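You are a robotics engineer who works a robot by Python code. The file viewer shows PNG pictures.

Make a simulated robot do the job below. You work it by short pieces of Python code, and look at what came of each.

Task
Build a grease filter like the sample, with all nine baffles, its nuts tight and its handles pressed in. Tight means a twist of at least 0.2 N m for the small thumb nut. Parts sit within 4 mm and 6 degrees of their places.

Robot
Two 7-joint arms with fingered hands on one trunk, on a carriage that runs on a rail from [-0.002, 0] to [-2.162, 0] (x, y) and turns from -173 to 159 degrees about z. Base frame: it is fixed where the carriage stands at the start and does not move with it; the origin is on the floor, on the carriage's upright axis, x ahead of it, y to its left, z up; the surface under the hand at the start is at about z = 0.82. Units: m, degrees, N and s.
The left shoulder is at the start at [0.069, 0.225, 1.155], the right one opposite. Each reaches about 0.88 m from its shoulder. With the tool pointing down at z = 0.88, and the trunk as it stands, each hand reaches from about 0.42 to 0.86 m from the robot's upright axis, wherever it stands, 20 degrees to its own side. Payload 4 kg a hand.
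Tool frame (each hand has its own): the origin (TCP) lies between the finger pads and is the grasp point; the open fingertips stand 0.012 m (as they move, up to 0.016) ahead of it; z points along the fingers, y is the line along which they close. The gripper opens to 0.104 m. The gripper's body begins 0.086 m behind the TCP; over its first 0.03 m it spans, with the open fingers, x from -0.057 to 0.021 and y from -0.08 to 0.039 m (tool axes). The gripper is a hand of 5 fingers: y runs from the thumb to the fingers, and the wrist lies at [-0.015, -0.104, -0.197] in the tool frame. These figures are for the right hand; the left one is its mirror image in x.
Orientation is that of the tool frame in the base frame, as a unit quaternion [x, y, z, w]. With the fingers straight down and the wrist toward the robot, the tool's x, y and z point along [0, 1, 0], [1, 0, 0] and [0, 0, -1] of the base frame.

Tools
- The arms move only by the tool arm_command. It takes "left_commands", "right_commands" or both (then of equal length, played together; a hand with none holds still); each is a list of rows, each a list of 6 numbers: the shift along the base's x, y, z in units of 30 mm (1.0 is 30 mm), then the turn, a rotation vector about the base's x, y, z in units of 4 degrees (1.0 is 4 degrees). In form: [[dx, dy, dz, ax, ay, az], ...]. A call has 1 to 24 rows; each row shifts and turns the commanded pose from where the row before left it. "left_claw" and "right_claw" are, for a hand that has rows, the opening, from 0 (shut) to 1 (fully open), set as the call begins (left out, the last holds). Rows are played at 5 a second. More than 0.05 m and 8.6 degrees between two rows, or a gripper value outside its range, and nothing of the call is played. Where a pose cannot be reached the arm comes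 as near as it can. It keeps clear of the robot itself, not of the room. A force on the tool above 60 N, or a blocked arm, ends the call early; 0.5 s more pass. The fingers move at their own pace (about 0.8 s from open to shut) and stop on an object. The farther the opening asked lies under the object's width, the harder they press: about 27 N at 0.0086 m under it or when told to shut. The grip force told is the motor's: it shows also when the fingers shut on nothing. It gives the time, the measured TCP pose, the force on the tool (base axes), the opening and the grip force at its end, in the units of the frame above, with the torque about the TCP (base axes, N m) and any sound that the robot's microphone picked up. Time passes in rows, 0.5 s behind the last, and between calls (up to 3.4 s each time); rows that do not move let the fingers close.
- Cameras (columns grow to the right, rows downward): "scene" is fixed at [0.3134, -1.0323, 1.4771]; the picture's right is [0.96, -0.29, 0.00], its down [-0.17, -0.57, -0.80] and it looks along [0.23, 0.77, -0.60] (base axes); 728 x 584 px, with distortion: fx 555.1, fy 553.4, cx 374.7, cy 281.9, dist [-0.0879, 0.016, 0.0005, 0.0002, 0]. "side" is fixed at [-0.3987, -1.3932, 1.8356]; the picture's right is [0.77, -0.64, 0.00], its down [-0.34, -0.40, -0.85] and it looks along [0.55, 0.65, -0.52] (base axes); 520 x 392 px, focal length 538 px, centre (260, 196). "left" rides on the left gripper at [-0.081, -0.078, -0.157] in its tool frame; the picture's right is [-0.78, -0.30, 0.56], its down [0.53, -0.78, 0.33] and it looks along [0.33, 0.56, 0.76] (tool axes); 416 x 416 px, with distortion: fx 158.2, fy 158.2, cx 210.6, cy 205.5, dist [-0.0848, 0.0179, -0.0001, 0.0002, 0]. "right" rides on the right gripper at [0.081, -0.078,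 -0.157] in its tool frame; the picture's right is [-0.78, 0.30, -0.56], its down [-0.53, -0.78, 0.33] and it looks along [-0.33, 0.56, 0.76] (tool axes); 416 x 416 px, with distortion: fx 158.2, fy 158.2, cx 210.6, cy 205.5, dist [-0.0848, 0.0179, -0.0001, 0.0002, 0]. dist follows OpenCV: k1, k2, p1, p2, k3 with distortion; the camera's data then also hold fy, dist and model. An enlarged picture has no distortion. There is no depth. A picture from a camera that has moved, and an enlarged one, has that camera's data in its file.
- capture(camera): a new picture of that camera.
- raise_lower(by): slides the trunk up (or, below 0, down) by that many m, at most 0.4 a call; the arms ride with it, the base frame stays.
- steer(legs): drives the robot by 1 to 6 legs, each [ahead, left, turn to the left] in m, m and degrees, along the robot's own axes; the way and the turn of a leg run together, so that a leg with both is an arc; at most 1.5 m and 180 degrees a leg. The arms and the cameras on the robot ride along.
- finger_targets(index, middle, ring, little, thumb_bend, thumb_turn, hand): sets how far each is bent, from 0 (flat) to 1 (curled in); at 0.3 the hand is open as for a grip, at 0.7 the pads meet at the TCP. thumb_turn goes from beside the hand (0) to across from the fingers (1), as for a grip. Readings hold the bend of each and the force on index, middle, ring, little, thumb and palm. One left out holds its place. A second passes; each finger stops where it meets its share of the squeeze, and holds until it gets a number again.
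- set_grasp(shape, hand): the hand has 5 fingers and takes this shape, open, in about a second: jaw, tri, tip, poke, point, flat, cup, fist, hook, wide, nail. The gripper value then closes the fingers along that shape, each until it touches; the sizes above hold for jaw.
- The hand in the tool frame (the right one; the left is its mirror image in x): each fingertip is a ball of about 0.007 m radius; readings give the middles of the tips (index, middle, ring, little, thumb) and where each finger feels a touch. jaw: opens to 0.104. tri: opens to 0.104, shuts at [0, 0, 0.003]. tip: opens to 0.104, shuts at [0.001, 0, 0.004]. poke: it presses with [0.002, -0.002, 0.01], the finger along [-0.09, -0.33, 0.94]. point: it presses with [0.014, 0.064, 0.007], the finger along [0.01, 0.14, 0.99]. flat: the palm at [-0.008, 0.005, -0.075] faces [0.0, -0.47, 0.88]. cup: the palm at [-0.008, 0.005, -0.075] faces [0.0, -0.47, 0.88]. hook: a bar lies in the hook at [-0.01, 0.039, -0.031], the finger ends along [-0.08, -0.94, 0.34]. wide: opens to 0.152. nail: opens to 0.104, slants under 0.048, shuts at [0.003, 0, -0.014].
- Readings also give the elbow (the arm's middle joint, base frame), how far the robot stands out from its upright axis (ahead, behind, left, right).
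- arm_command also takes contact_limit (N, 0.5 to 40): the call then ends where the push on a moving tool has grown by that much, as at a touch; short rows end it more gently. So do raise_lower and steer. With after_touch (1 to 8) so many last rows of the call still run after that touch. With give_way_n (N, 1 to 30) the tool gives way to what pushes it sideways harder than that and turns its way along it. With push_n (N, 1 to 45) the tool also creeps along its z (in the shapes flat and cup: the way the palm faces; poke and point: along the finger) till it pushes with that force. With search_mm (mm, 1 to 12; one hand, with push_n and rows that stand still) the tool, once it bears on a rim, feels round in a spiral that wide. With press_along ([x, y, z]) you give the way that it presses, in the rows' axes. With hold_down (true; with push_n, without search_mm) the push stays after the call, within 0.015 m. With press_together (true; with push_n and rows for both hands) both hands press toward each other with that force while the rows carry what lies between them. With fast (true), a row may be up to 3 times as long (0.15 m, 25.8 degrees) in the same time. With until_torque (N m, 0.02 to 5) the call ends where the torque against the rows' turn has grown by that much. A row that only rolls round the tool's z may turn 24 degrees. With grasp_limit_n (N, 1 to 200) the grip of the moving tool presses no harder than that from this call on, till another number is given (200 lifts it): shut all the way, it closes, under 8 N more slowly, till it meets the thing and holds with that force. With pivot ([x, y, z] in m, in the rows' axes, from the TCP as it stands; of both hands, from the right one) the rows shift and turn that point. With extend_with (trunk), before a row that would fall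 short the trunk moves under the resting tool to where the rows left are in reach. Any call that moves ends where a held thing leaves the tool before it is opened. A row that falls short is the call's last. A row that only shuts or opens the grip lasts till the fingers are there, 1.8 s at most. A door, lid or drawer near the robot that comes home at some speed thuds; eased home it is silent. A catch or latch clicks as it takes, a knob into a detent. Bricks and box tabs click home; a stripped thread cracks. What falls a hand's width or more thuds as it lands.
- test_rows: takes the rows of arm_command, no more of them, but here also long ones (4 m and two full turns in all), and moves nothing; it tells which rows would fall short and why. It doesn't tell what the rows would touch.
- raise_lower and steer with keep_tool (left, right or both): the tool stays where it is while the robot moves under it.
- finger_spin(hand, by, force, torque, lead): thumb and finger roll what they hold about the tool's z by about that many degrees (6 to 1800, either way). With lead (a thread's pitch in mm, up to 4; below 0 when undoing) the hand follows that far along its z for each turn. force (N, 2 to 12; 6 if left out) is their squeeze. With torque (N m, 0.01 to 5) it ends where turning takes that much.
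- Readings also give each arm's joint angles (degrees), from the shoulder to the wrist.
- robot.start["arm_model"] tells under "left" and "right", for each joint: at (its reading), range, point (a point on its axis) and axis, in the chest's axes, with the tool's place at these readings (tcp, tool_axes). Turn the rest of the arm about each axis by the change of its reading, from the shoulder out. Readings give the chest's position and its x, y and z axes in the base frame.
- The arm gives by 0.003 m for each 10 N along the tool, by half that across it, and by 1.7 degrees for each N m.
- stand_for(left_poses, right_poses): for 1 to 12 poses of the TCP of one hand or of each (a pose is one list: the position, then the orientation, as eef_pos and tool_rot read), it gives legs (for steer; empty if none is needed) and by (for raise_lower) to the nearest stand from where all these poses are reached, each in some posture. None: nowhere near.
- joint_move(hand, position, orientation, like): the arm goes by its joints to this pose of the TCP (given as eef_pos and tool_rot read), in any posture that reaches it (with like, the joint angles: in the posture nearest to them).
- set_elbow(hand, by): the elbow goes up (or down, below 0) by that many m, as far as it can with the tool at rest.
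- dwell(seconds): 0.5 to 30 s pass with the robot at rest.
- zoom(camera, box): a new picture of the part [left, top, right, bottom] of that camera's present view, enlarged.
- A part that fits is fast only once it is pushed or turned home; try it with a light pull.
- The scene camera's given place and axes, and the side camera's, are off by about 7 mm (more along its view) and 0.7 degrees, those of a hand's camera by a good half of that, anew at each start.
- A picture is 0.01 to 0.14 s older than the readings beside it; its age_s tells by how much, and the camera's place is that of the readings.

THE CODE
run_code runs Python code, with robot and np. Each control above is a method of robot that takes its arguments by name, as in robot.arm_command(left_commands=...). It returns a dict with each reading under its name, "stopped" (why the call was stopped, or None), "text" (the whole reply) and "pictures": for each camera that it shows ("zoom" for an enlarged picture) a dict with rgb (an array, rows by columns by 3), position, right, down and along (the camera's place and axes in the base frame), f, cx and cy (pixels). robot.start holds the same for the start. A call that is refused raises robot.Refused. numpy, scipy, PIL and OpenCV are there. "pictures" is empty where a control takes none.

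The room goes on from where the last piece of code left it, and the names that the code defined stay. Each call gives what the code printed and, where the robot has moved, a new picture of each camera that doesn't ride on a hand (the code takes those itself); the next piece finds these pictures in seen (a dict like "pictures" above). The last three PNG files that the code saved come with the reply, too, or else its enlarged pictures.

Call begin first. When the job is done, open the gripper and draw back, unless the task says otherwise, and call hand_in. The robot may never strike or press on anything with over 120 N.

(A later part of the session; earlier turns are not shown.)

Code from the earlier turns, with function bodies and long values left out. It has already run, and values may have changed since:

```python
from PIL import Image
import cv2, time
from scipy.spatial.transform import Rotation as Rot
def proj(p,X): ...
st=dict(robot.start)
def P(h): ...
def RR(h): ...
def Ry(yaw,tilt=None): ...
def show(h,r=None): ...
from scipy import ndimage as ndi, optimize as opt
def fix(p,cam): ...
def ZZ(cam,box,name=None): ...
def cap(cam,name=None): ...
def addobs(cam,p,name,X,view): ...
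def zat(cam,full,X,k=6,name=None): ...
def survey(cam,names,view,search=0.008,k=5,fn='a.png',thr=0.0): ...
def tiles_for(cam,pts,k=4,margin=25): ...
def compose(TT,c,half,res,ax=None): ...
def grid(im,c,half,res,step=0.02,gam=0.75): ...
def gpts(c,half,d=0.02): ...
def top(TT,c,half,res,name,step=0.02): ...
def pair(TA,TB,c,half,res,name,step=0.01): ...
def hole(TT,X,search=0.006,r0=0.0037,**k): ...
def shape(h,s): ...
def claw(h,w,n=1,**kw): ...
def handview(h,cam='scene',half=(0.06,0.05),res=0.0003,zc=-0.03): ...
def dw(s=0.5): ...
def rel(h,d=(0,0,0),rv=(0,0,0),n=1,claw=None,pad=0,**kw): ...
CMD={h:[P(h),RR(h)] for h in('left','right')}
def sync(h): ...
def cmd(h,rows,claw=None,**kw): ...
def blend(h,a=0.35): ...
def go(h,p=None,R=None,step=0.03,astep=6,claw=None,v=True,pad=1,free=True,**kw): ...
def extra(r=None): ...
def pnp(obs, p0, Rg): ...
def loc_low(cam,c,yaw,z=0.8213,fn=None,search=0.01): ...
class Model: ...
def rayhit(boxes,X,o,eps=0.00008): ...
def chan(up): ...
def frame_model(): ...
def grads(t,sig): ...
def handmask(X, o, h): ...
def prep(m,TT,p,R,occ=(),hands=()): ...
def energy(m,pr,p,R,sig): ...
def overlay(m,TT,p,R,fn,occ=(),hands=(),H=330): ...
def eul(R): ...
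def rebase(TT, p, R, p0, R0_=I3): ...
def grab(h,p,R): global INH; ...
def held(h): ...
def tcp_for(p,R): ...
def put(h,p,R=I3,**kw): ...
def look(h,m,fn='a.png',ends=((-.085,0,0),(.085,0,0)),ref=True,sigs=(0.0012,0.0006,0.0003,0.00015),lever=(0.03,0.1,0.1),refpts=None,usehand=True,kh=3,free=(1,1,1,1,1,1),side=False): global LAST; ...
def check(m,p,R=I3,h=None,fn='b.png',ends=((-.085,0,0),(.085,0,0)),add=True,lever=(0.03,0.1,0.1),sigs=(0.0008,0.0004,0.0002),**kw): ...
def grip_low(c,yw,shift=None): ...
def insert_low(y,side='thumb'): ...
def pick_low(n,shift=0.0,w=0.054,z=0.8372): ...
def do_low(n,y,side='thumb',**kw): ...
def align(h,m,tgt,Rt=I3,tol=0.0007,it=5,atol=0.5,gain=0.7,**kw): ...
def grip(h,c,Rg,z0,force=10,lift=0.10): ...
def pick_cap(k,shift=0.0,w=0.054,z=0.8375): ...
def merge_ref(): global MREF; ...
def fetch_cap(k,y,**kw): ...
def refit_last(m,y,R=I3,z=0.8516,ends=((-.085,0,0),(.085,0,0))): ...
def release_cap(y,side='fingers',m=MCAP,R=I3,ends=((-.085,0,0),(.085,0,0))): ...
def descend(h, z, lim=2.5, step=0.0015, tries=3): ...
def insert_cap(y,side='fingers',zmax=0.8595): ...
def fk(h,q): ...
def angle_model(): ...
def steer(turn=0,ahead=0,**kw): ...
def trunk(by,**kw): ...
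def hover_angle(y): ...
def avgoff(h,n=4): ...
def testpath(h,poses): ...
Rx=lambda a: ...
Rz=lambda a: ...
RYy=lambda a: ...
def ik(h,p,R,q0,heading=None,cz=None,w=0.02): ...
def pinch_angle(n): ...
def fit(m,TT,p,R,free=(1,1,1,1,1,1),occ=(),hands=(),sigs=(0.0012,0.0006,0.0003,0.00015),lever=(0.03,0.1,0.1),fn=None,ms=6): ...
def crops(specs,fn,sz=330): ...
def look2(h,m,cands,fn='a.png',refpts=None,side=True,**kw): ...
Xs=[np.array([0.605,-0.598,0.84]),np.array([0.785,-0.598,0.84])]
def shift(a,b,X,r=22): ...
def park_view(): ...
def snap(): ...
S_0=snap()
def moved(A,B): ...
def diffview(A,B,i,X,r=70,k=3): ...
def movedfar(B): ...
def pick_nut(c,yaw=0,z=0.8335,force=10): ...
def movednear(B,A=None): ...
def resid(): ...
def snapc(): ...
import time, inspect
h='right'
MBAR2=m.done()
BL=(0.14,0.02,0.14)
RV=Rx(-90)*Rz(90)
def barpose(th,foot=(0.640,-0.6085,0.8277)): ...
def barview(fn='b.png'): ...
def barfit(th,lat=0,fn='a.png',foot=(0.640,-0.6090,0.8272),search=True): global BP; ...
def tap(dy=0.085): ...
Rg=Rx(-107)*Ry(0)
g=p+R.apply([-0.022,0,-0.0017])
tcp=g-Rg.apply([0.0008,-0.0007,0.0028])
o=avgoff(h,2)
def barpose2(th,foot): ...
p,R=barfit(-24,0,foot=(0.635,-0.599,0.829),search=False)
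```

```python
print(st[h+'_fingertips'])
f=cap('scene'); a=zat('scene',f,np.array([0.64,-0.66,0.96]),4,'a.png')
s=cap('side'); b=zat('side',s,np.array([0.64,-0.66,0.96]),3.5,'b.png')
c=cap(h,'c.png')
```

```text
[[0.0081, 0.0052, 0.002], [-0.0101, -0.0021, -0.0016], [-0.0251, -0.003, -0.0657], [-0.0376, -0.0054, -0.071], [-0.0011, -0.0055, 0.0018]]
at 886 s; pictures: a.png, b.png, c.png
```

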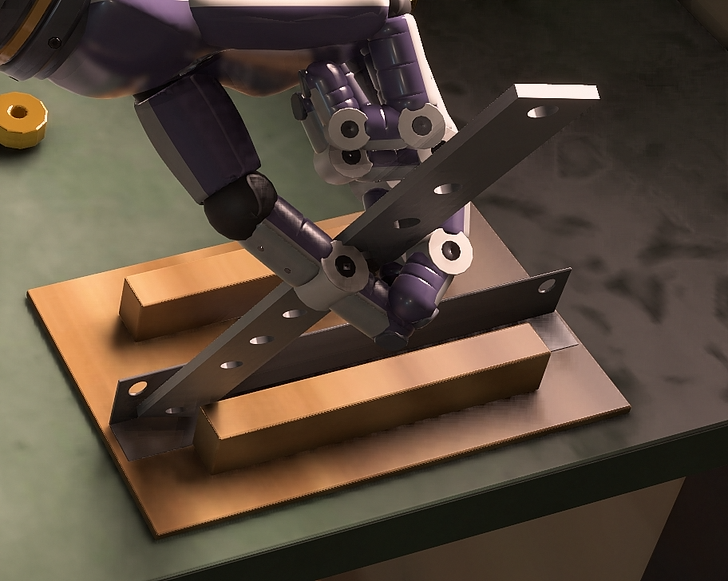

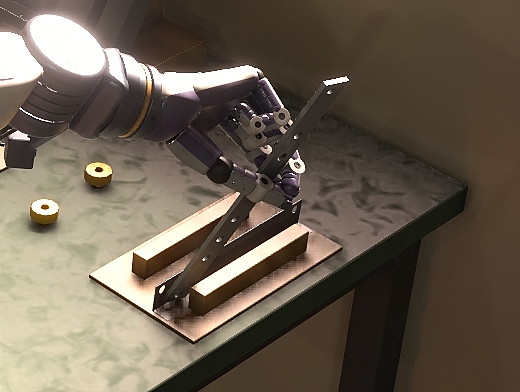

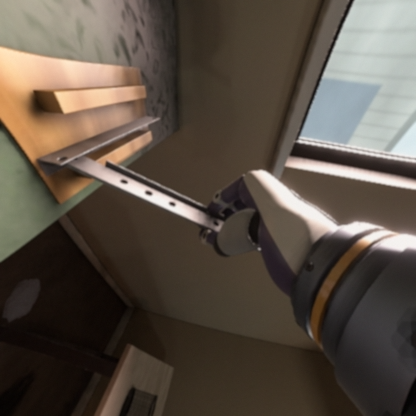

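```python
xs=[-.135,-.081,-.054,.027,.054,.081]
ua=[(543,112),(447,189),(407,222),(290,314),(262,339),(231,365)]; ub=[(334,91),(299,137),(286,154),(244,217),(232,234),(218,252)]
def res(v):
    R=Rot.from_rotvec(v[3:])*Rx(24)*RV; X=np.array([v[:3]+R.apply([x,0,-.003]) for x in xs])
    Cn=np.array([v[:3]+R.apply(x) for x in [(-.143,.012,-.003),(-.143,-.012,-.003)]])
    return np.r_[(proj(a,X)-ua).ravel(),(proj(b,X)-ub).ravel(),(proj(a,Cn)-[(515,97),(598,99)]).ravel()]
o_=opt.least_squares(res,np.r_[0.636,-0.656,0.958,0,0,0]); print(o_.fun.round(1))
p=o_.x[:3]; R=Rot.from_rotvec(o_.x[3:])*Rx(24)*RV
def barfit2(p,R,fn='a.png',sigs=(0.0012,0.0006,0.0003)):
    global BP
    E=[p+R.apply(e) for e in ((-.13,0,0),(-.07,0,0),(.06,0,0),(.10,0,0))]
    TT=tiles_for('scene',E,k=4,margin=70)+tiles_for('side',E,k=4,margin=40)
    p,R,q=fit(MBAR2,TT,p,R,hands=[h],lever=BL,fn=fn,sigs=sigs)
    up=-R.apply([1,0,0]); w=R.apply([0,-1,0])
    print('bar lean',np.degrees(np.arctan2(up[1],up[2])).round(2),'lateral',np.degrees(np.arcsin(up[0])).round(2),'twist',np.degrees(np.arctan2(w[1],w[0])).round(1),'foot',p+R.apply([.143,0,0]),'mid',p,round(q,2))
    BP=(p,R); return p,R
p,R=barfit2(p,R)
for c_ in [(.143,.012,0),(.143,-.012,0),(.143,.012,-.003),(.143,-.012,-.003)]: print(p+R.apply(c_))
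grab(h,p,R); print(INH[0],INH[1].as_matrix().round(2))
```

```text
[-1.5 -0.7 -0.3  0.3 -2.5  2.   4.6  0.3  0.6  1.6  1.7  0.2  2.5 -4.5  3.7 -5.4  0.5 -0.7 -3.8 -1.9 -6.5  0.6 -6.8  1.7 -1.   1.   1.4  0.3]
bar lean -23.25 lateral 4.47 twist -9.3 foot [ 0.6207 -0.5982  0.83  ] mid [ 0.6319 -0.6545  0.961 ] 0.89
[ 0.609  -0.5963  0.8319]
[ 0.6324 -0.6001  0.8282]
[ 0.6084 -0.599   0.8308]
[ 0.6318 -0.6029  0.8271]
[ 0.0284 -0.0007 -0.0166] [[ 0.98  0.04  0.2 ]
 [-0.06 -0.88  0.46]
 [ 0.19 -0.47 -0.86]]
at 886 s; pictures: a.png
```

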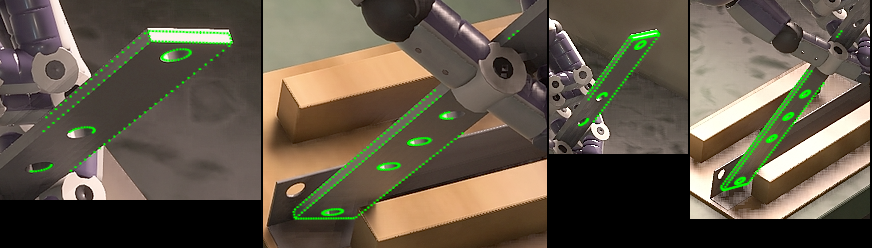

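```python
def barpose3(th,foot,lat=0,tw=0):
    Rr=Rz(tw)*Rx(-th)*RYy(lat)*RV; return np.array(foot)-Rr.apply([.143,0,0]),Rr
sync(h); grab(h,p,R)
put(h,*barpose3(-14,(0.624,-0.6020,0.833),3,-4),step=0.005,astep=2,free=False); dw()
p,R=barfit2(*held(h),sigs=(0.002,0.0012,0.0006,0.0003)); grab(h,p,R); print(INH[0],INH[1].as_matrix().round(2))
```

```text
right t 887.7 p [ 0.6361 -0.6611  0.9912] ypr [  3.7 -23.6 -62.5] F [-0.5, 0.8, -1.4] T [-0.14, 0.01, 0.04] w 0.0027 gf 20.2 ff [5.1, 0.0, 4.0, 0.1, 6.4, 0.0] stop None
bar lean -13.6 lateral 2.45 twist -19.9 foot [ 0.6201 -0.6007  0.8332] mid [ 0.6262 -0.6343  0.9721] 1.02
[ 0.0304 -0.0022 -0.0194] [[ 0.98  0.09  0.18]
 [-0.07 -0.7   0.71]
 [ 0.19 -0.7  -0.68]]
at 888 s; pictures: scene, side, a.png
```

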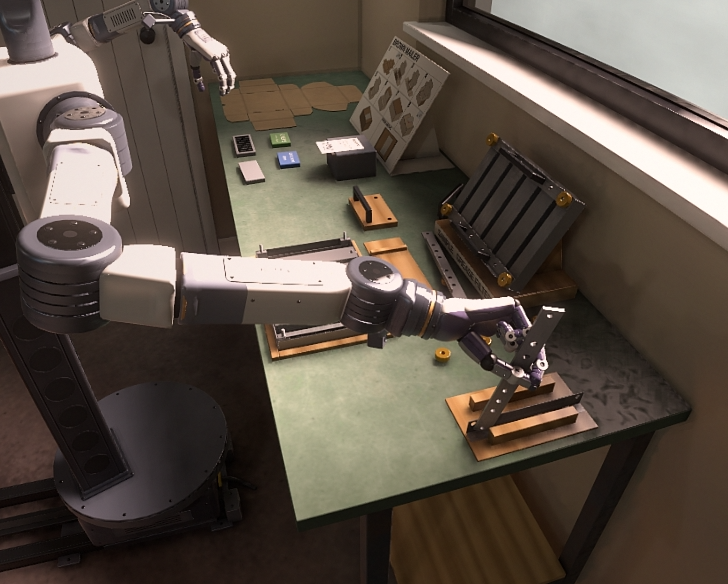

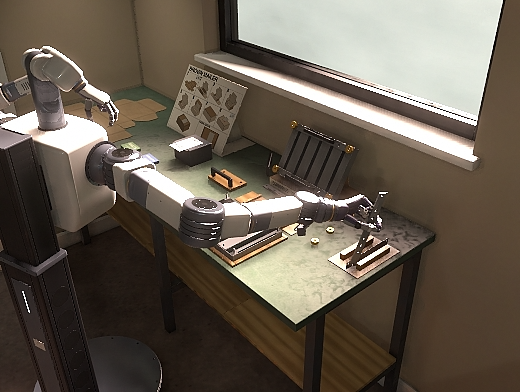

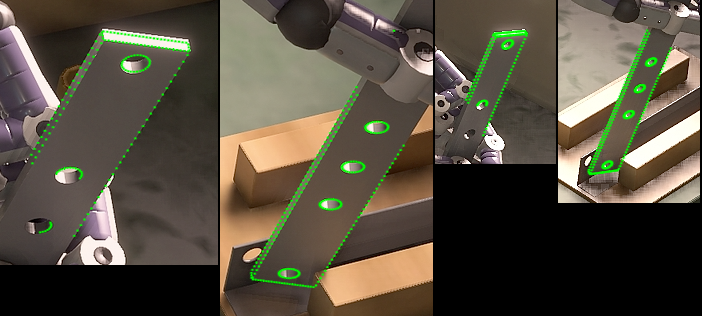

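```python
put(h,*barpose3(-4,(0.622,-0.6025,0.833),1,-20),step=0.006,astep=2.5,free=False,v=False)
put(h,*barpose3(-2,(0.640,-0.6028,0.831),0,-20),step=0.006,astep=2.5,free=False); dw()
p,R=barfit2(*held(h),sigs=(0.002,0.0012,0.0006,0.0003)); grab(h,p,R); print(INH[0],INH[1].as_matrix().round(2))
```

```text
right t 891.4 p [ 0.6486 -0.6297  0.9974] ypr [  0.8 -25.1 -75.5] F [0.0, -1.2, -1.1] T [-0.14, 0.02, 0.0] w 0.0014 gf 19.7 ff [5.1, 0.2, 4.5, 0.1, 7.4, 0.0] stop None
bar lean -1.08 lateral 0.8 twist -29.6 foot [ 0.6406 -0.6044  0.8291] mid [ 0.6426 -0.6071  0.9721] 0.6
[ 0.0322  0.0017 -0.0175] [[ 0.98  0.11  0.19]
 [-0.09 -0.58  0.81]
 [ 0.2  -0.81 -0.55]]
at 892 s; pictures: scene, side, a.png
```

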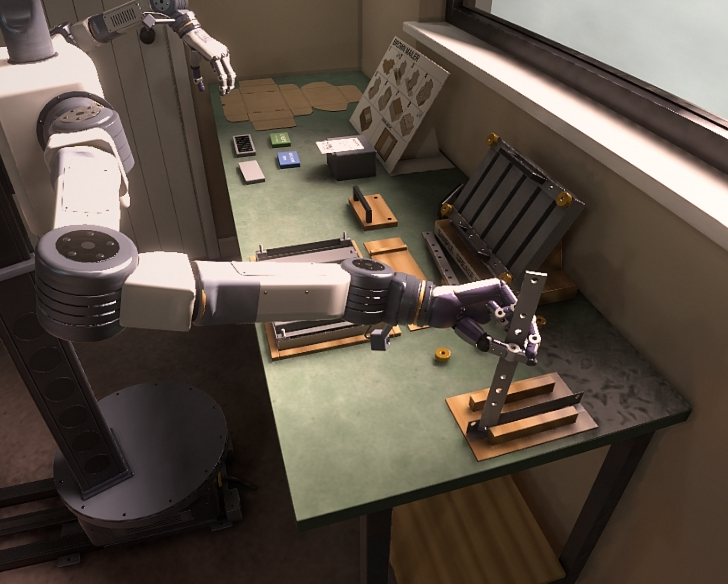

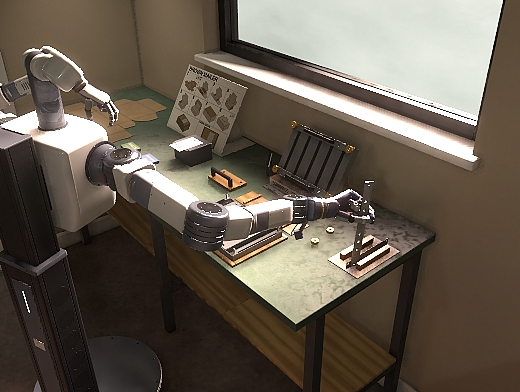

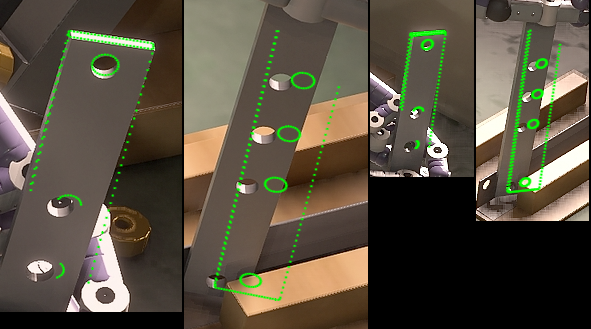

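```python
def barfit3(p,R,fn='a.png',nstart=14,spread=(0.008,0.004,0.002,0.005,0.005,12),seed=0):
    global BP
    E=[p+R.apply(e) for e in ((-.13,0,0),(-.07,0,0),(.06,0,0),(.10,0,0))]
    TT=tiles_for('scene',E,k=4,margin=70)+tiles_for('side',E,k=4,margin=40)
    pr=prep(MBAR2,TT,p,R,(),[h]); rng=np.random.default_rng(seed)
    ft=p+R.apply([.143,0,0]); tp=p-R.apply([.143,0,0])
    def mk(v):
        f2=ft+v[:3]; t2=tp+[v[3],v[4],v[2]]; e=(f2-t2)/np.linalg.norm(f2-t2)
        Ra,_=Rot.align_vectors([e],[R.apply([1,0,0])]); R2=Rot.from_rotvec(-e*np.radians(v[5]))*Ra*R
        return f2-R2.apply([.143,0,0]),R2
    C=[(energy(MBAR2,pr,*mk(v),0.0015),tuple(v)) for v in rng.normal(size=(2500,6))*spread]; C.sort(reverse=True)
    out=[]
    for e,v in C[:nstart]:
        sc=np.array([.001]*5+[3.])
        o=opt.minimize(lambda w:-energy(MBAR2,pr,*mk(w*sc),0.0008),np.array(v)/sc,method='Nelder-Mead',options=dict(maxfev=250,initial_simplex=np.array(v)/sc+np.r_[np.zeros((1,6)),np.eye(6)*1.5]))
        out.append((-o.fun,tuple(o.x*sc)))
    out.sort(reverse=True); p,R=mk(np.array(out[0][1]))
    p,R,q=fit(MBAR2,TT,p,R,hands=[h],lever=BL,fn=fn,sigs=(0.0008,0.0004,0.0002))
    up=-R.apply([1,0,0]); w=R.apply([0,-1,0])
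    print('bar lean',np.degrees(np.arctan2(up[1],up[2])).round(2),'lateral',np.degrees(np.arcsin(up[0])).round(2),'twist',np.degrees(np.arctan2(w[1],w[0])).round(1),'foot',p+R.apply([.143,0,0]),'mid',p,round(q,2))
    BP=(p,R); return p,R
t0=time.time(); p,R=barfit3(*barpose3(-1,(0.630,-0.603,0.829),3,-29)); print(time.time()-t0)
for c_ in [(.143,.012,0),(.143,-.012,0),(.143,.012,-.003),(.143,-.012,-.003)]: print(p+R.apply(c_))
barview()
```

```text
bar lean -1.73 lateral 3.52 twist -24.9 foot [ 0.6271 -0.6018  0.83  ] mid [ 0.6358 -0.6061  0.9727] 1.05
23.756639003753662
[ 0.6162 -0.5968  0.8308]
[ 0.6379 -0.6068  0.8292]
[ 0.6149 -0.5995  0.8308]
[ 0.6367 -0.6095  0.8292]
at 892 s; pictures: a.png, b.png
```

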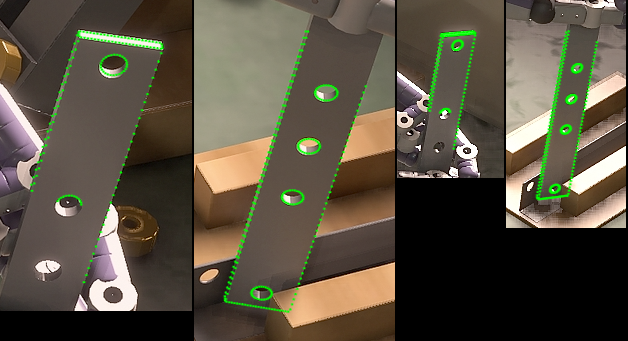

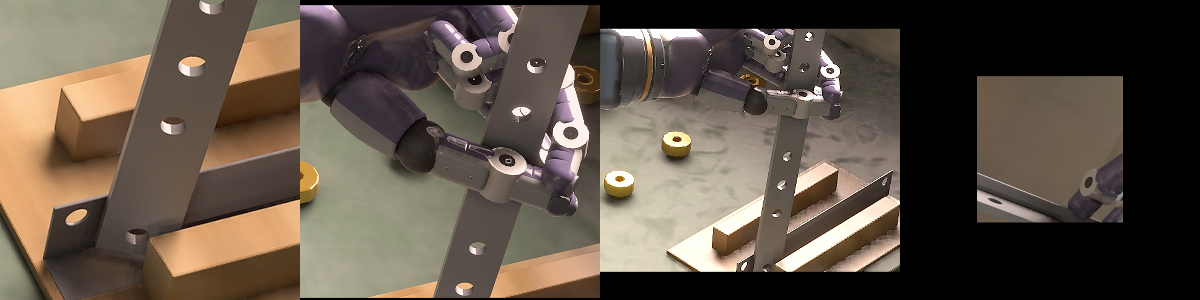

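```python
grab(h,p,R)
put(h,*barpose3(-1,(0.628,-0.6025,0.831),2.5,-12),step=0.004,astep=3,free=False,v=False)
put(h,*barpose3(-1,(0.637,-0.6025,0.830),0,-12),step=0.004,astep=1.5,free=False); dw()
p,R=barfit3(*held(h),nstart=5); grab(h,p,R); print(INH[0],INH[1].as_matrix().round(2))
barview()
```

```text
right t 894.7 p [ 0.653  -0.6258  1.0001] ypr [ -0.3 -38.5 -76.4] F [0.4, -1.4, -0.4] T [-0.12, -0.07, 0.0] w 0.0 gf 20.4 ff [6.1, 0.7, 5.2, 0.1, 8.5, 0.0] stop None
bar lean -2.07 lateral 1.57 twist -15.0 foot [ 0.631  -0.5997  0.8316] mid [ 0.6349 -0.6049  0.9745] 1.04
[ 0.0305 -0.0049 -0.0227] [[ 0.98  0.02  0.19]
 [-0.14 -0.59  0.8 ]
 [ 0.13 -0.81 -0.57]]
at 895 s; pictures: scene, side, a.png, b.png
```

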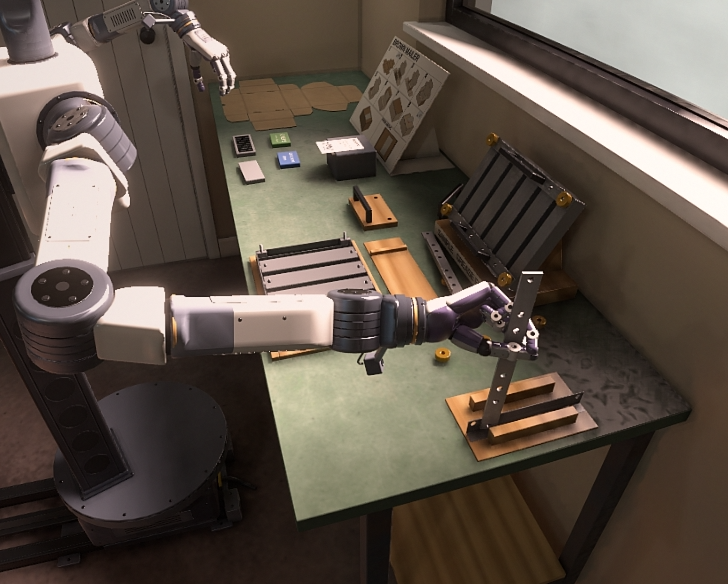

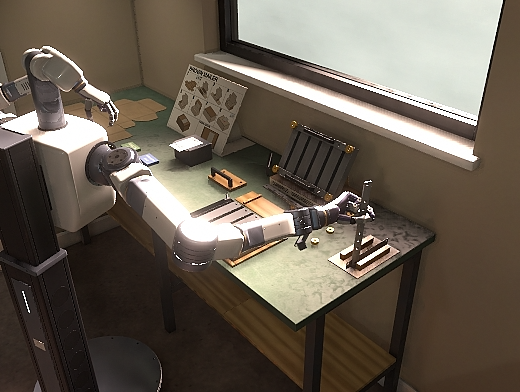

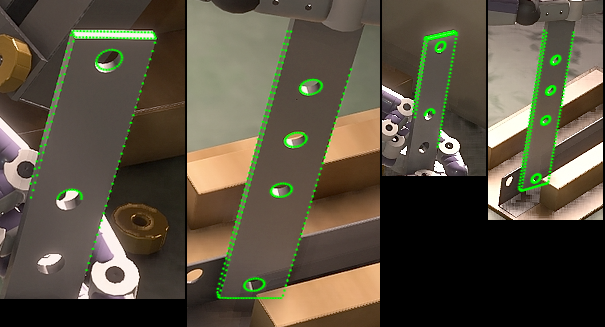

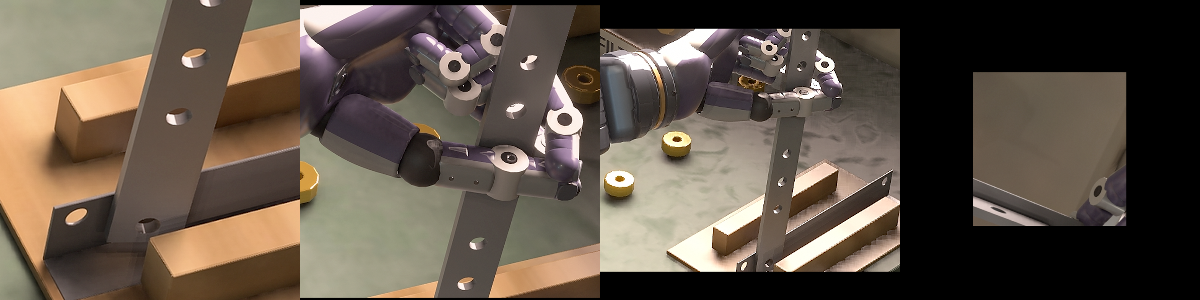

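```python
put(h,*barpose3(-10,(0.634,-0.6012,0.8290),0,-11),step=0.005,astep=2,free=False,v=False)
put(h,*barpose3(-21,(0.634,-0.5995,0.8285),0,-8),step=0.005,astep=2,free=False); dw()
p,R=barfit3(*held(h),nstart=5); grab(h,p,R); print(INH[0],INH[1].as_matrix().round(2))
print(st[h+'_elbow']); resid(); barview()
```

```text
right t 898.7 p [ 0.6448 -0.6762  0.9813] ypr [ -4.3 -46.8 -60.7] F [0.2, -0.8, -0.8] T [-0.19, -0.03, -0.01] w 0.0002 gf 19.8 ff [2.9, 2.2, 5.5, 0.1, 7.5, 0.0] stop None
bar lean -21.09 lateral -1.66 twist -9.4 foot [ 0.6288 -0.5983  0.8265] mid [ 0.6246 -0.6498  0.9599] 0.9
[ 0.0324 -0.007  -0.0239] [[ 0.98  0.01  0.19]
 [-0.16 -0.56  0.82]
 [ 0.11 -0.83 -0.55]]
[0.137, -0.4941, 1.0105]
RESID near (array([0.026, 0.218]), 0.997) far (array([0.037, 0.226]), 0.996)
at 899 s; pictures: scene, side, a.png, b.png
```

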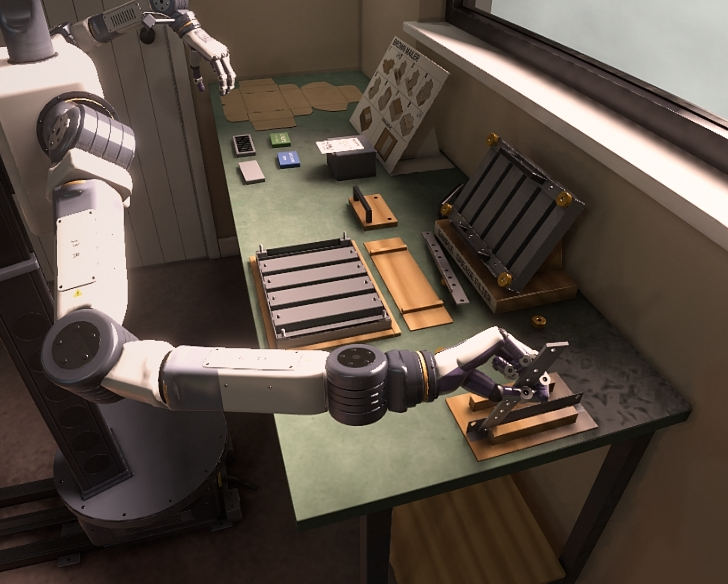

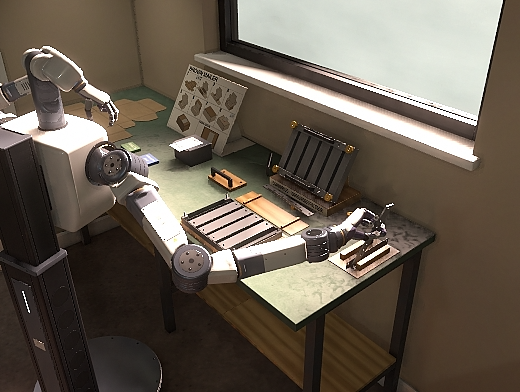

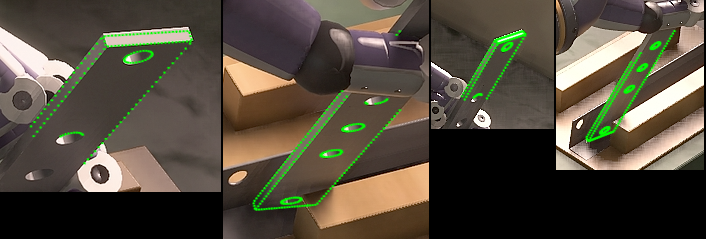

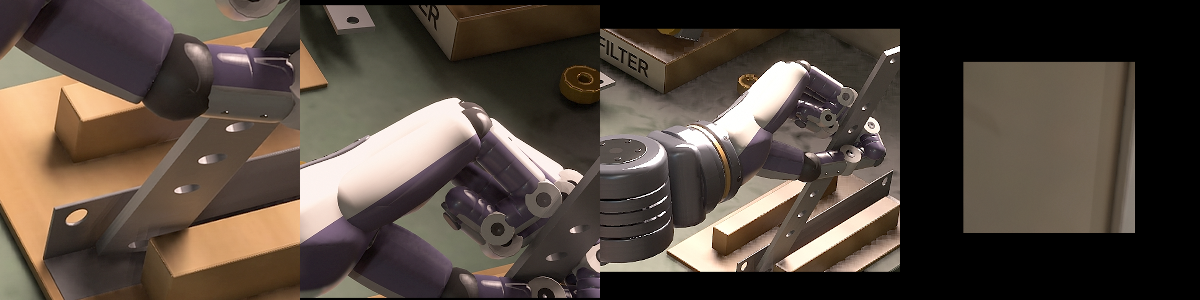

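```python
PIV=np.array([0.632,-0.611,0.847])
def swing(dth,dx=0,dz=0,lim=6):
    p,R=CMD[h]; Q=Rx(dth)
    r=go(h,PIV+Q.apply(p-PIV)+[dx,0,dz],Q*R,step=0.003,astep=1.5,free=False,v=False,contact_limit=lim)
    dw(0.8); F=np.array(st[h+'_wrist_force']); T=np.array(st[h+'_wrist_torque'])
    M=T+np.cross(P(h)-PIV,F)
    print('stop',r['stopped'],'F',F,'T',T,'Mx about edge',M[0].round(2),'foot force ~',(-M[0]/0.02).round(0),'ff',st.get(h+'_finger_forces'),'w',st.get(h+'_gripper_width'))
    B=snap(); s=movednear(B[0]); return -M[0]/0.02,s
print([k for k in st if k.startswith(h)])
for i in range(5):
    Ff,s=swing(1.6,dx=0.002 if i<3 else 0)
    if Ff>45 or np.abs(s).max()>0.6: break
show(h); p,R=barfit3(*held(h),nstart=4); barview()
```

```text
['right_eef_pos', 'right_tool_rot', 'right_wrist_force', 'right_wrist_torque', 'right_gripper_width', 'right_finger_force', 'right_shape', 'right_bend', 'right_finger forces', 'right_fingertips', 'right_joint angles', 'right_elbow', "right joints allow a turn about the tool's z of", 'right hand out of reach, approached as far as the arm can', 'right_mean force', 'right_touch']
stop None F [-0.3 -0.9 -1.3] T [-0.16 -0.01  0.06] Mx about edge 0.05 foot force ~ -2.0 ff None w 0.0002
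   near hole (array([0.024, 0.221]), 0.997)
stop None F [-0.7 -0.7  0.3] T [-0.17  0.04  0.07] Mx about edge -0.1 foot force ~ 5.0 ff None w 0.0002
   near hole (array([0.024, 0.22 ]), 0.997)
stop None F [-0.1 -0.9  0.2] T [-0.14  0.04  0.1 ] Mx about edge -0.04 foot force ~ 2.0 ff None w 0.0002
   near hole (array([0.029, 0.217]), 0.997)
stop None F [-0.7 -0.8 -1. ] T [-0.16  0.02  0.07] Mx about edge 0.02 foot force ~ -1.0 ff None w 0.0002
   near hole (array([0.028, 0.219]), 0.997)
stop None F [-0.3 -1.7  0.4] T [-0.13 -0.01  0.09] Mx about edge 0.05 foot force ~ -2.0 ff None w 0.0002
   near hole (array([0.034, 0.216]), 0.997)
right t 907.4 p [ 0.6508 -0.6933  0.9716] ypr [ -4.5 -46.7 -52.8] F [-0.3, -1.7, 0.4] T [-0.13, -0.01, 0.09] w 0.0002 gf 19.8 ff [2.2, 2.4, 5.4, 0.1, 9.3, 0.0] stop None
bar lean -27.8 lateral -0.85 twist -2.8 foot [ 0.6365 -0.5985  0.8267] mid [ 0.6343 -0.6652  0.9532] 0.8
at 907 s; pictures: scene, side, a.png, b.png
```

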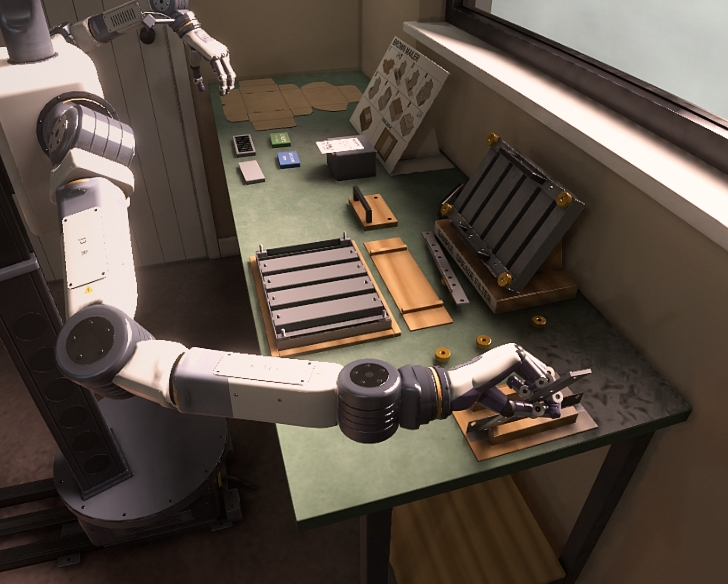

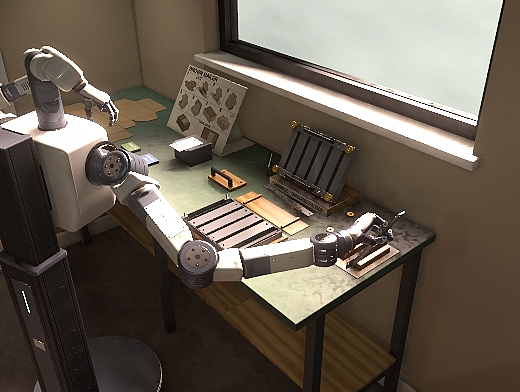

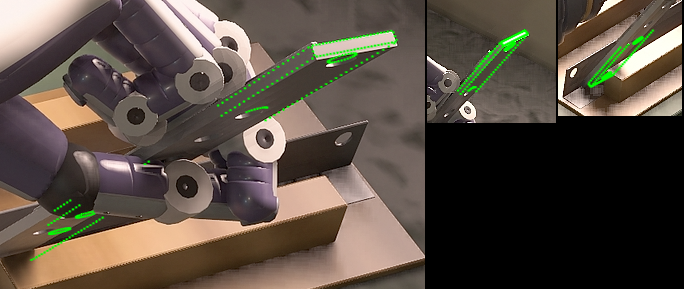

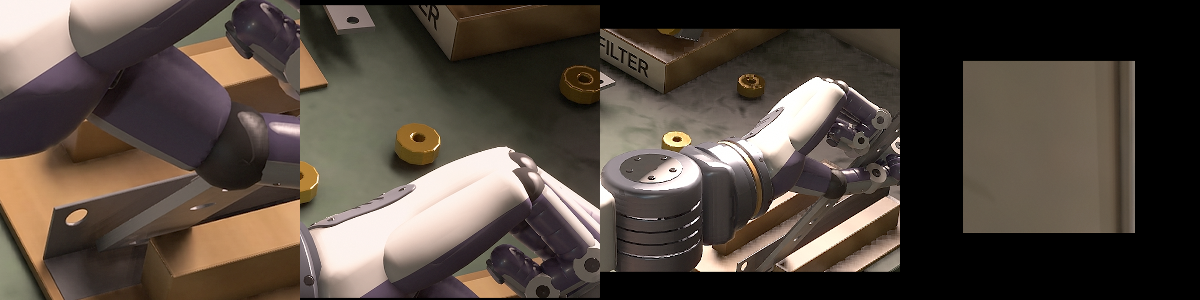

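```python
def swing(dth,dx=0,dz=0,lim=6):
    p,R=CMD[h]; Q=Rx(dth)
    r=go(h,PIV+Q.apply(p-PIV)+[dx,0,dz],Q*R,step=0.003,astep=1.5,free=False,v=False,contact_limit=lim)
    dw(0.8); F=np.array(st[h+'_wrist_force']); T=np.array(st[h+'_wrist_torque'])
    M=T+np.cross(P(h)-PIV,F)
    print('stop',r['stopped'],'F',F,'T',T,'foot force ~',(-M[0]/0.02).round(0),'ff',st['right_finger forces'],'w',st.get(h+'_gripper_width'))
    B=snap(); s=movednear(B[0]); return -M[0]/0.02,s
for i in range(7):
    Ff,s=swing(1.5)
    if Ff>40 or np.abs(s).max()>0.6: break
show(h); crops([('scene',[0.625,-0.60,0.84],0.035),('side',[0.625,-0.60,0.84],0.045),('side',[0.635,-0.68,0.96],0.07),('scene',[0.635,-0.68,0.96],0.07)],'b.png',sz=300)
```

```text
stop None F [-0.7 -1.5 -0.2] T [-0.14 -0.01  0.02] foot force ~ -3.0 ff [2.6, 2.1, 5.6, 0.0, 9.5, 0.0] w 0.0002
   near hole (array([0.03 , 0.214]), 0.996)
stop None F [-0.7 -1.4  0.6] T [-0.15 -0.03  0.06] foot force ~ 2.0 ff [2.8, 2.0, 6.1, 0.0, 9.6, 0.1] w 0.0002
   near hole (array([0.034, 0.216]), 0.996)
stop None F [ 0.5 -2.3  2.9] T [-0.15  0.    0.09] foot force ~ 7.0 ff [3.0, 2.2, 7.5, 0.1, 10.2, 0.0] w 0.0002
   near hole (array([0.063, 0.354]), 0.901)
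stop None F [-0.3  3.2  3. ] T [-0.43 -0.01 -0.02] foot force ~ 54.0 ff [2.9, 2.4, 12.3, 0.1, 10.8, 0.0] w 0.0002
   near hole (array([0.073, 0.272]), 0.593)
right t 913.7 p [ 0.6499 -0.7054  0.9632] ypr [ -4.2 -46.5 -47.1] F [-0.3, 3.2, 3.0] T [-0.43, -0.01, -0.02] w 0.0002 gf 19.9 ff [2.9, 2.4, 12.3, 0.1, 10.8, 0.0] stop None
at 914 s; pictures: scene, side, b.png
```

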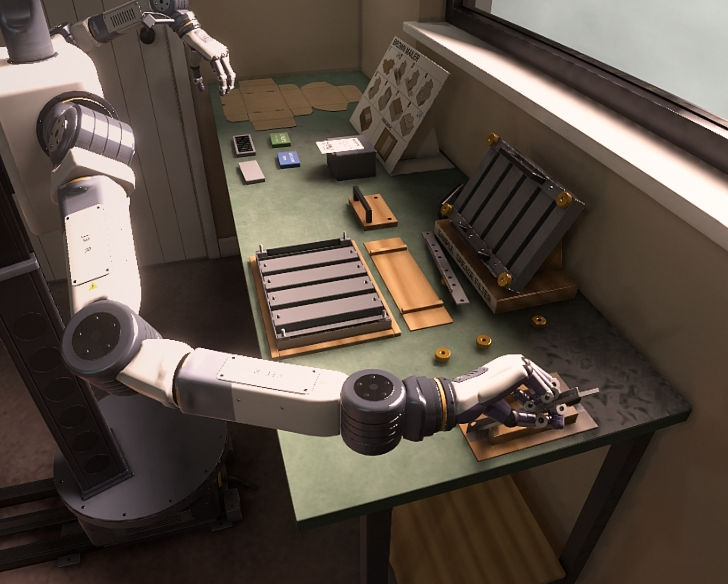

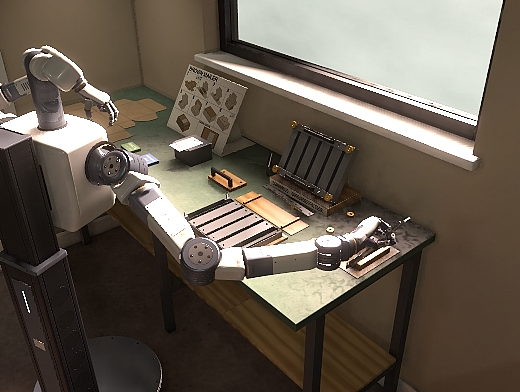

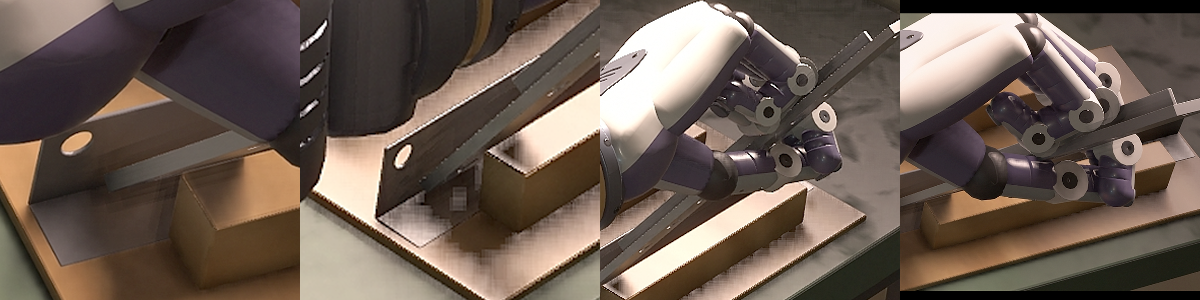

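```python
XC=np.array([0.601,-0.611,0.827])
def corner():
    B=zat('scene',f0,Xs[0],6)
    try: s=shift(S_0[0],B,XC,26); print('   flange corner',s); return s[0],B
    except Exception as e: print('   big move'); return np.array([9,9]),B
f0=f
s,B=corner()
u,v=proj(B,np.array([0.618,-0.606,0.832]))[0].astype(int)
Image.fromarray(np.hstack([cv2.resize((255*(t['rgb'][v-90:v+70,u-90:u+110]/255.)**0.65).astype(np.uint8),None,fx=3,fy=3,interpolation=cv2.INTER_CUBIC) for t in (S_0[0],B)])).save('a.png')
```

```text
flange corner (array([-0.275, -0.245]), 0.845)
at 914 s; pictures: a.png
```

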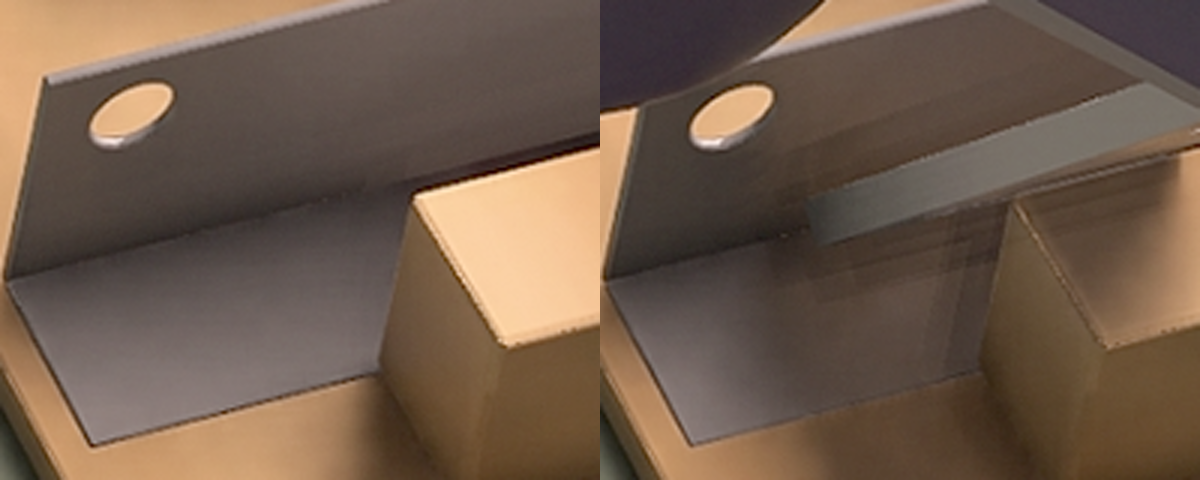

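```python
def sidebyside(fn='a.png'):
    B=zat('scene',f0,Xs[0],6); u,v=proj(B,np.array([0.618,-0.606,0.832]))[0].astype(int)
    Image.fromarray(np.hstack([cv2.resize((255*(t['rgb'][v-90:v+70,u-90:u+110]/255.)**0.65).astype(np.uint8),None,fx=3,fy=3,interpolation=cv2.INTER_CUBIC) for t in (S_0[0],B)])).save(fn)
for i in range(4):
    Ff,s=swing(0.6,lim=5); movedfar(snap()[1])
    if Ff>80 or Ff<25: break
sidebyside()
```

```text
stop None F [-0.5  5.8  4.2] T [-0.52  0.03 -0.1 ] foot force ~ 80.0 ff [3.1, 2.6, 16.0, 0.0, 11.4, 0.0] w 0.0002
   near hole (array([0.01 , 0.284]), 0.552)
   big move
stop None F [0.1 7.7 4.3] T [-0.6   0.07 -0.19] foot force ~ 95.0 ff [3.2, 2.8, 18.7, 0.1, 11.6, 0.0] w 0.0002
   near hole (array([0.062, 0.33 ]), 0.549)
   far hole (array([-1.559, -6.062]), 0.283)
at 917 s; pictures: scene, side, a.png
```

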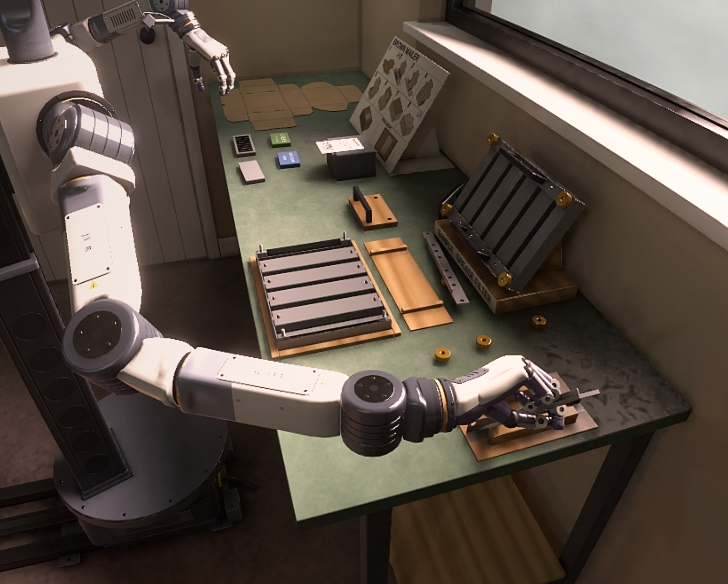

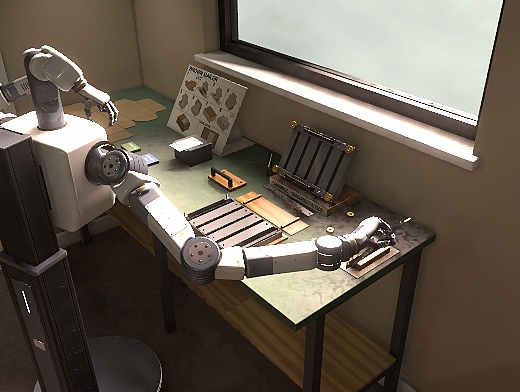

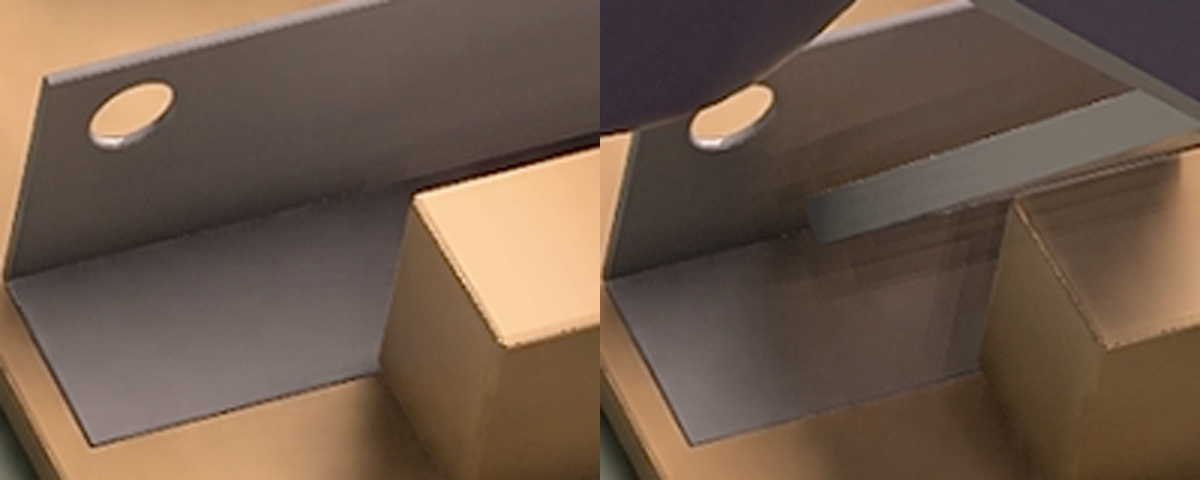

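```python
C95=[CMD[h][0].copy(),CMD[h][1]]
p_,R_=CMD[h]; Q=Rx(-12)
go(h,PIV+Q.apply(p_-PIV)+[0,0,0.001],Q*R_,step=0.005,astep=2,free=False); dw(2)
resid(); print(st[h+'_wrist_force'],st[h+'_wrist_torque'])
p,R=barfit3(*barpose3(-22,(0.634,-0.600,0.828),0,-5),nstart=5); grab(h,p,R); print(INH[0],INH[1].as_matrix().round(2))
sidebyside('b.png')
```

```text
right t 918.5 p [ 0.6496 -0.6845  0.9791] ypr [ -4.5 -46.6 -57.6] F [-0.1, -0.8, 0.0] T [-0.1, -0.04, 0.03] w 0.0002 gf 19.9 ff [2.6, 2.0, 4.3, 0.1, 6.1, 0.0] stop None
RESID near (array([0.031, 0.212]), 0.997) far (array([0.029, 0.222]), 0.996)
[0.3, -0.9, -0.3] [-0.12, -0.02, 0.0]
bar lean -24.1 lateral -7.27 twist -5.7 foot [ 0.666  -0.598   0.8315] mid [ 0.648  -0.6559  0.961 ] 0.74
[ 0.0314  0.0059 -0.0122] [[ 0.98  0.08  0.19]
 [-0.09 -0.66  0.75]
 [ 0.19 -0.75 -0.64]]
at 921 s; pictures: scene, side, a.png, b.png
```

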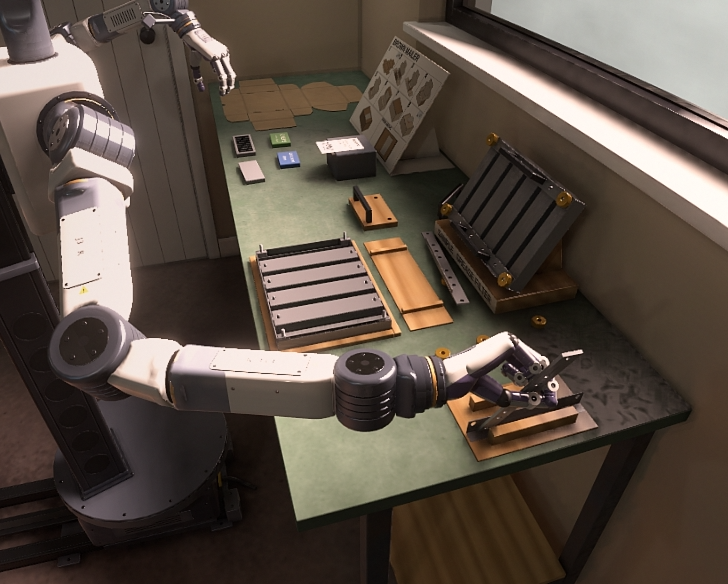

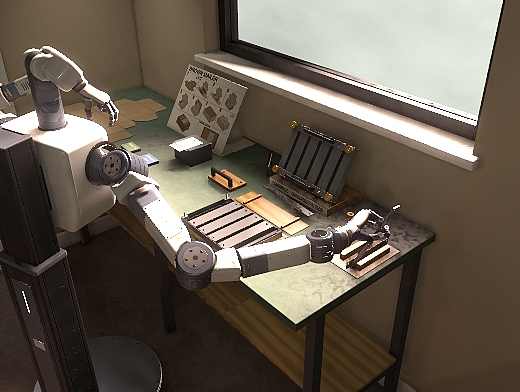

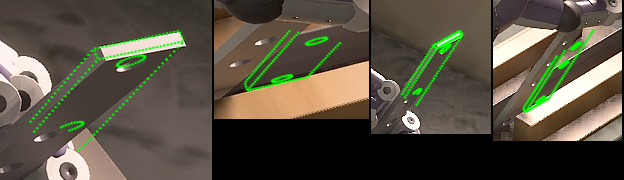

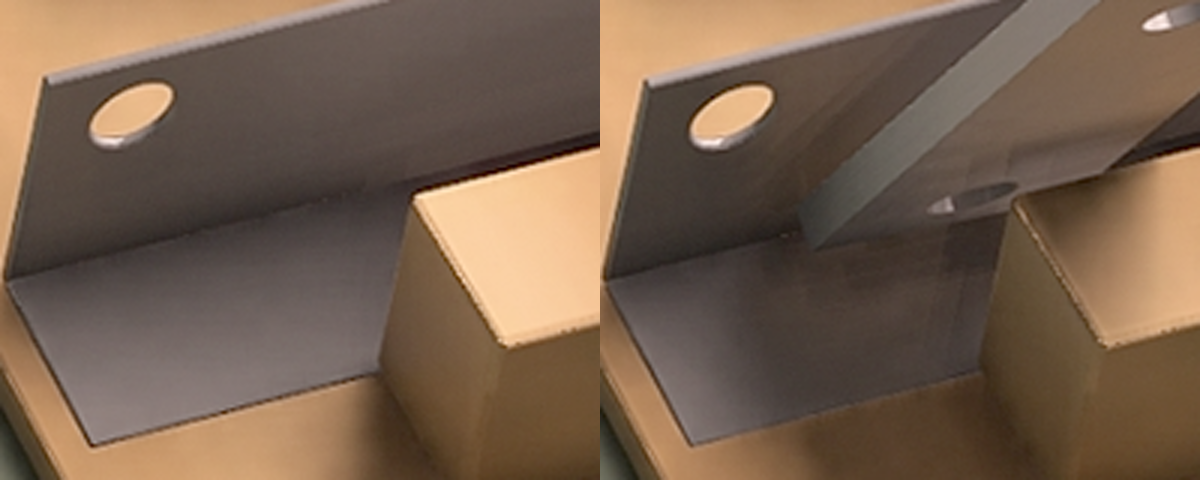

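```python
Q=Rx(-3.6)
go(h,PIV+Q.apply(C95[0]-PIV),Q*C95[1],step=0.005,astep=2,free=False); dw(0.6); show(h)
claw(h,0.026,3); dw(0.6); show(h); print(st[h+'_fingertips'])
crops([('scene',[0.625,-0.60,0.84],0.035),('side',[0.625,-0.60,0.84],0.045),('side',[0.635,-0.68,0.96],0.07),('scene',[0.635,-0.68,0.96],0.07)],'b.png',sz=300)
resid()
```

```text
right t 922.1 p [ 0.6494 -0.7013  0.9652] ypr [ -4.4 -46.5 -49.1] F [0.2, -1.7, 0.4] T [-0.19, 0.03, 0.06] w 0.0002 gf 19.7 ff [2.5, 2.2, 7.0, 0.0, 10.2, 0.0] stop None
right t 922.7 p [ 0.6494 -0.7015  0.9651] ypr [ -4.4 -46.5 -49.1] F [-0.1, -1.7, 0.5] T [-0.18, 0.01, 0.08] w 0.0002 gf 19.8 ff [2.6, 2.2, 6.9, 0.1, 9.8, 0.0] stop None
right t 924.9 p [ 0.6493 -0.7015  0.9651] ypr [ -4.4 -46.5 -49.1] F [0.4, -0.4, -0.2] T [0.01, 0.01, 0.0] w 0.0262 gf 0.1 ff [0.0, 0.0, 0.2, 0.0, 0.0, 0.0] stop None
[[0.0083, 0.0197, 0.0037], [-0.0079, 0.0191, 0.0041], [-0.0243, -0.0068, -0.0555], [-0.0372, -0.0081, -0.0621], [-0.0001, -0.0226, 0.0036]]
RESID near (array([0.029, 0.216]), 0.996) far (array([0.096, 0.436]), 0.793)
at 925 s; pictures: scene, side, b.png
```

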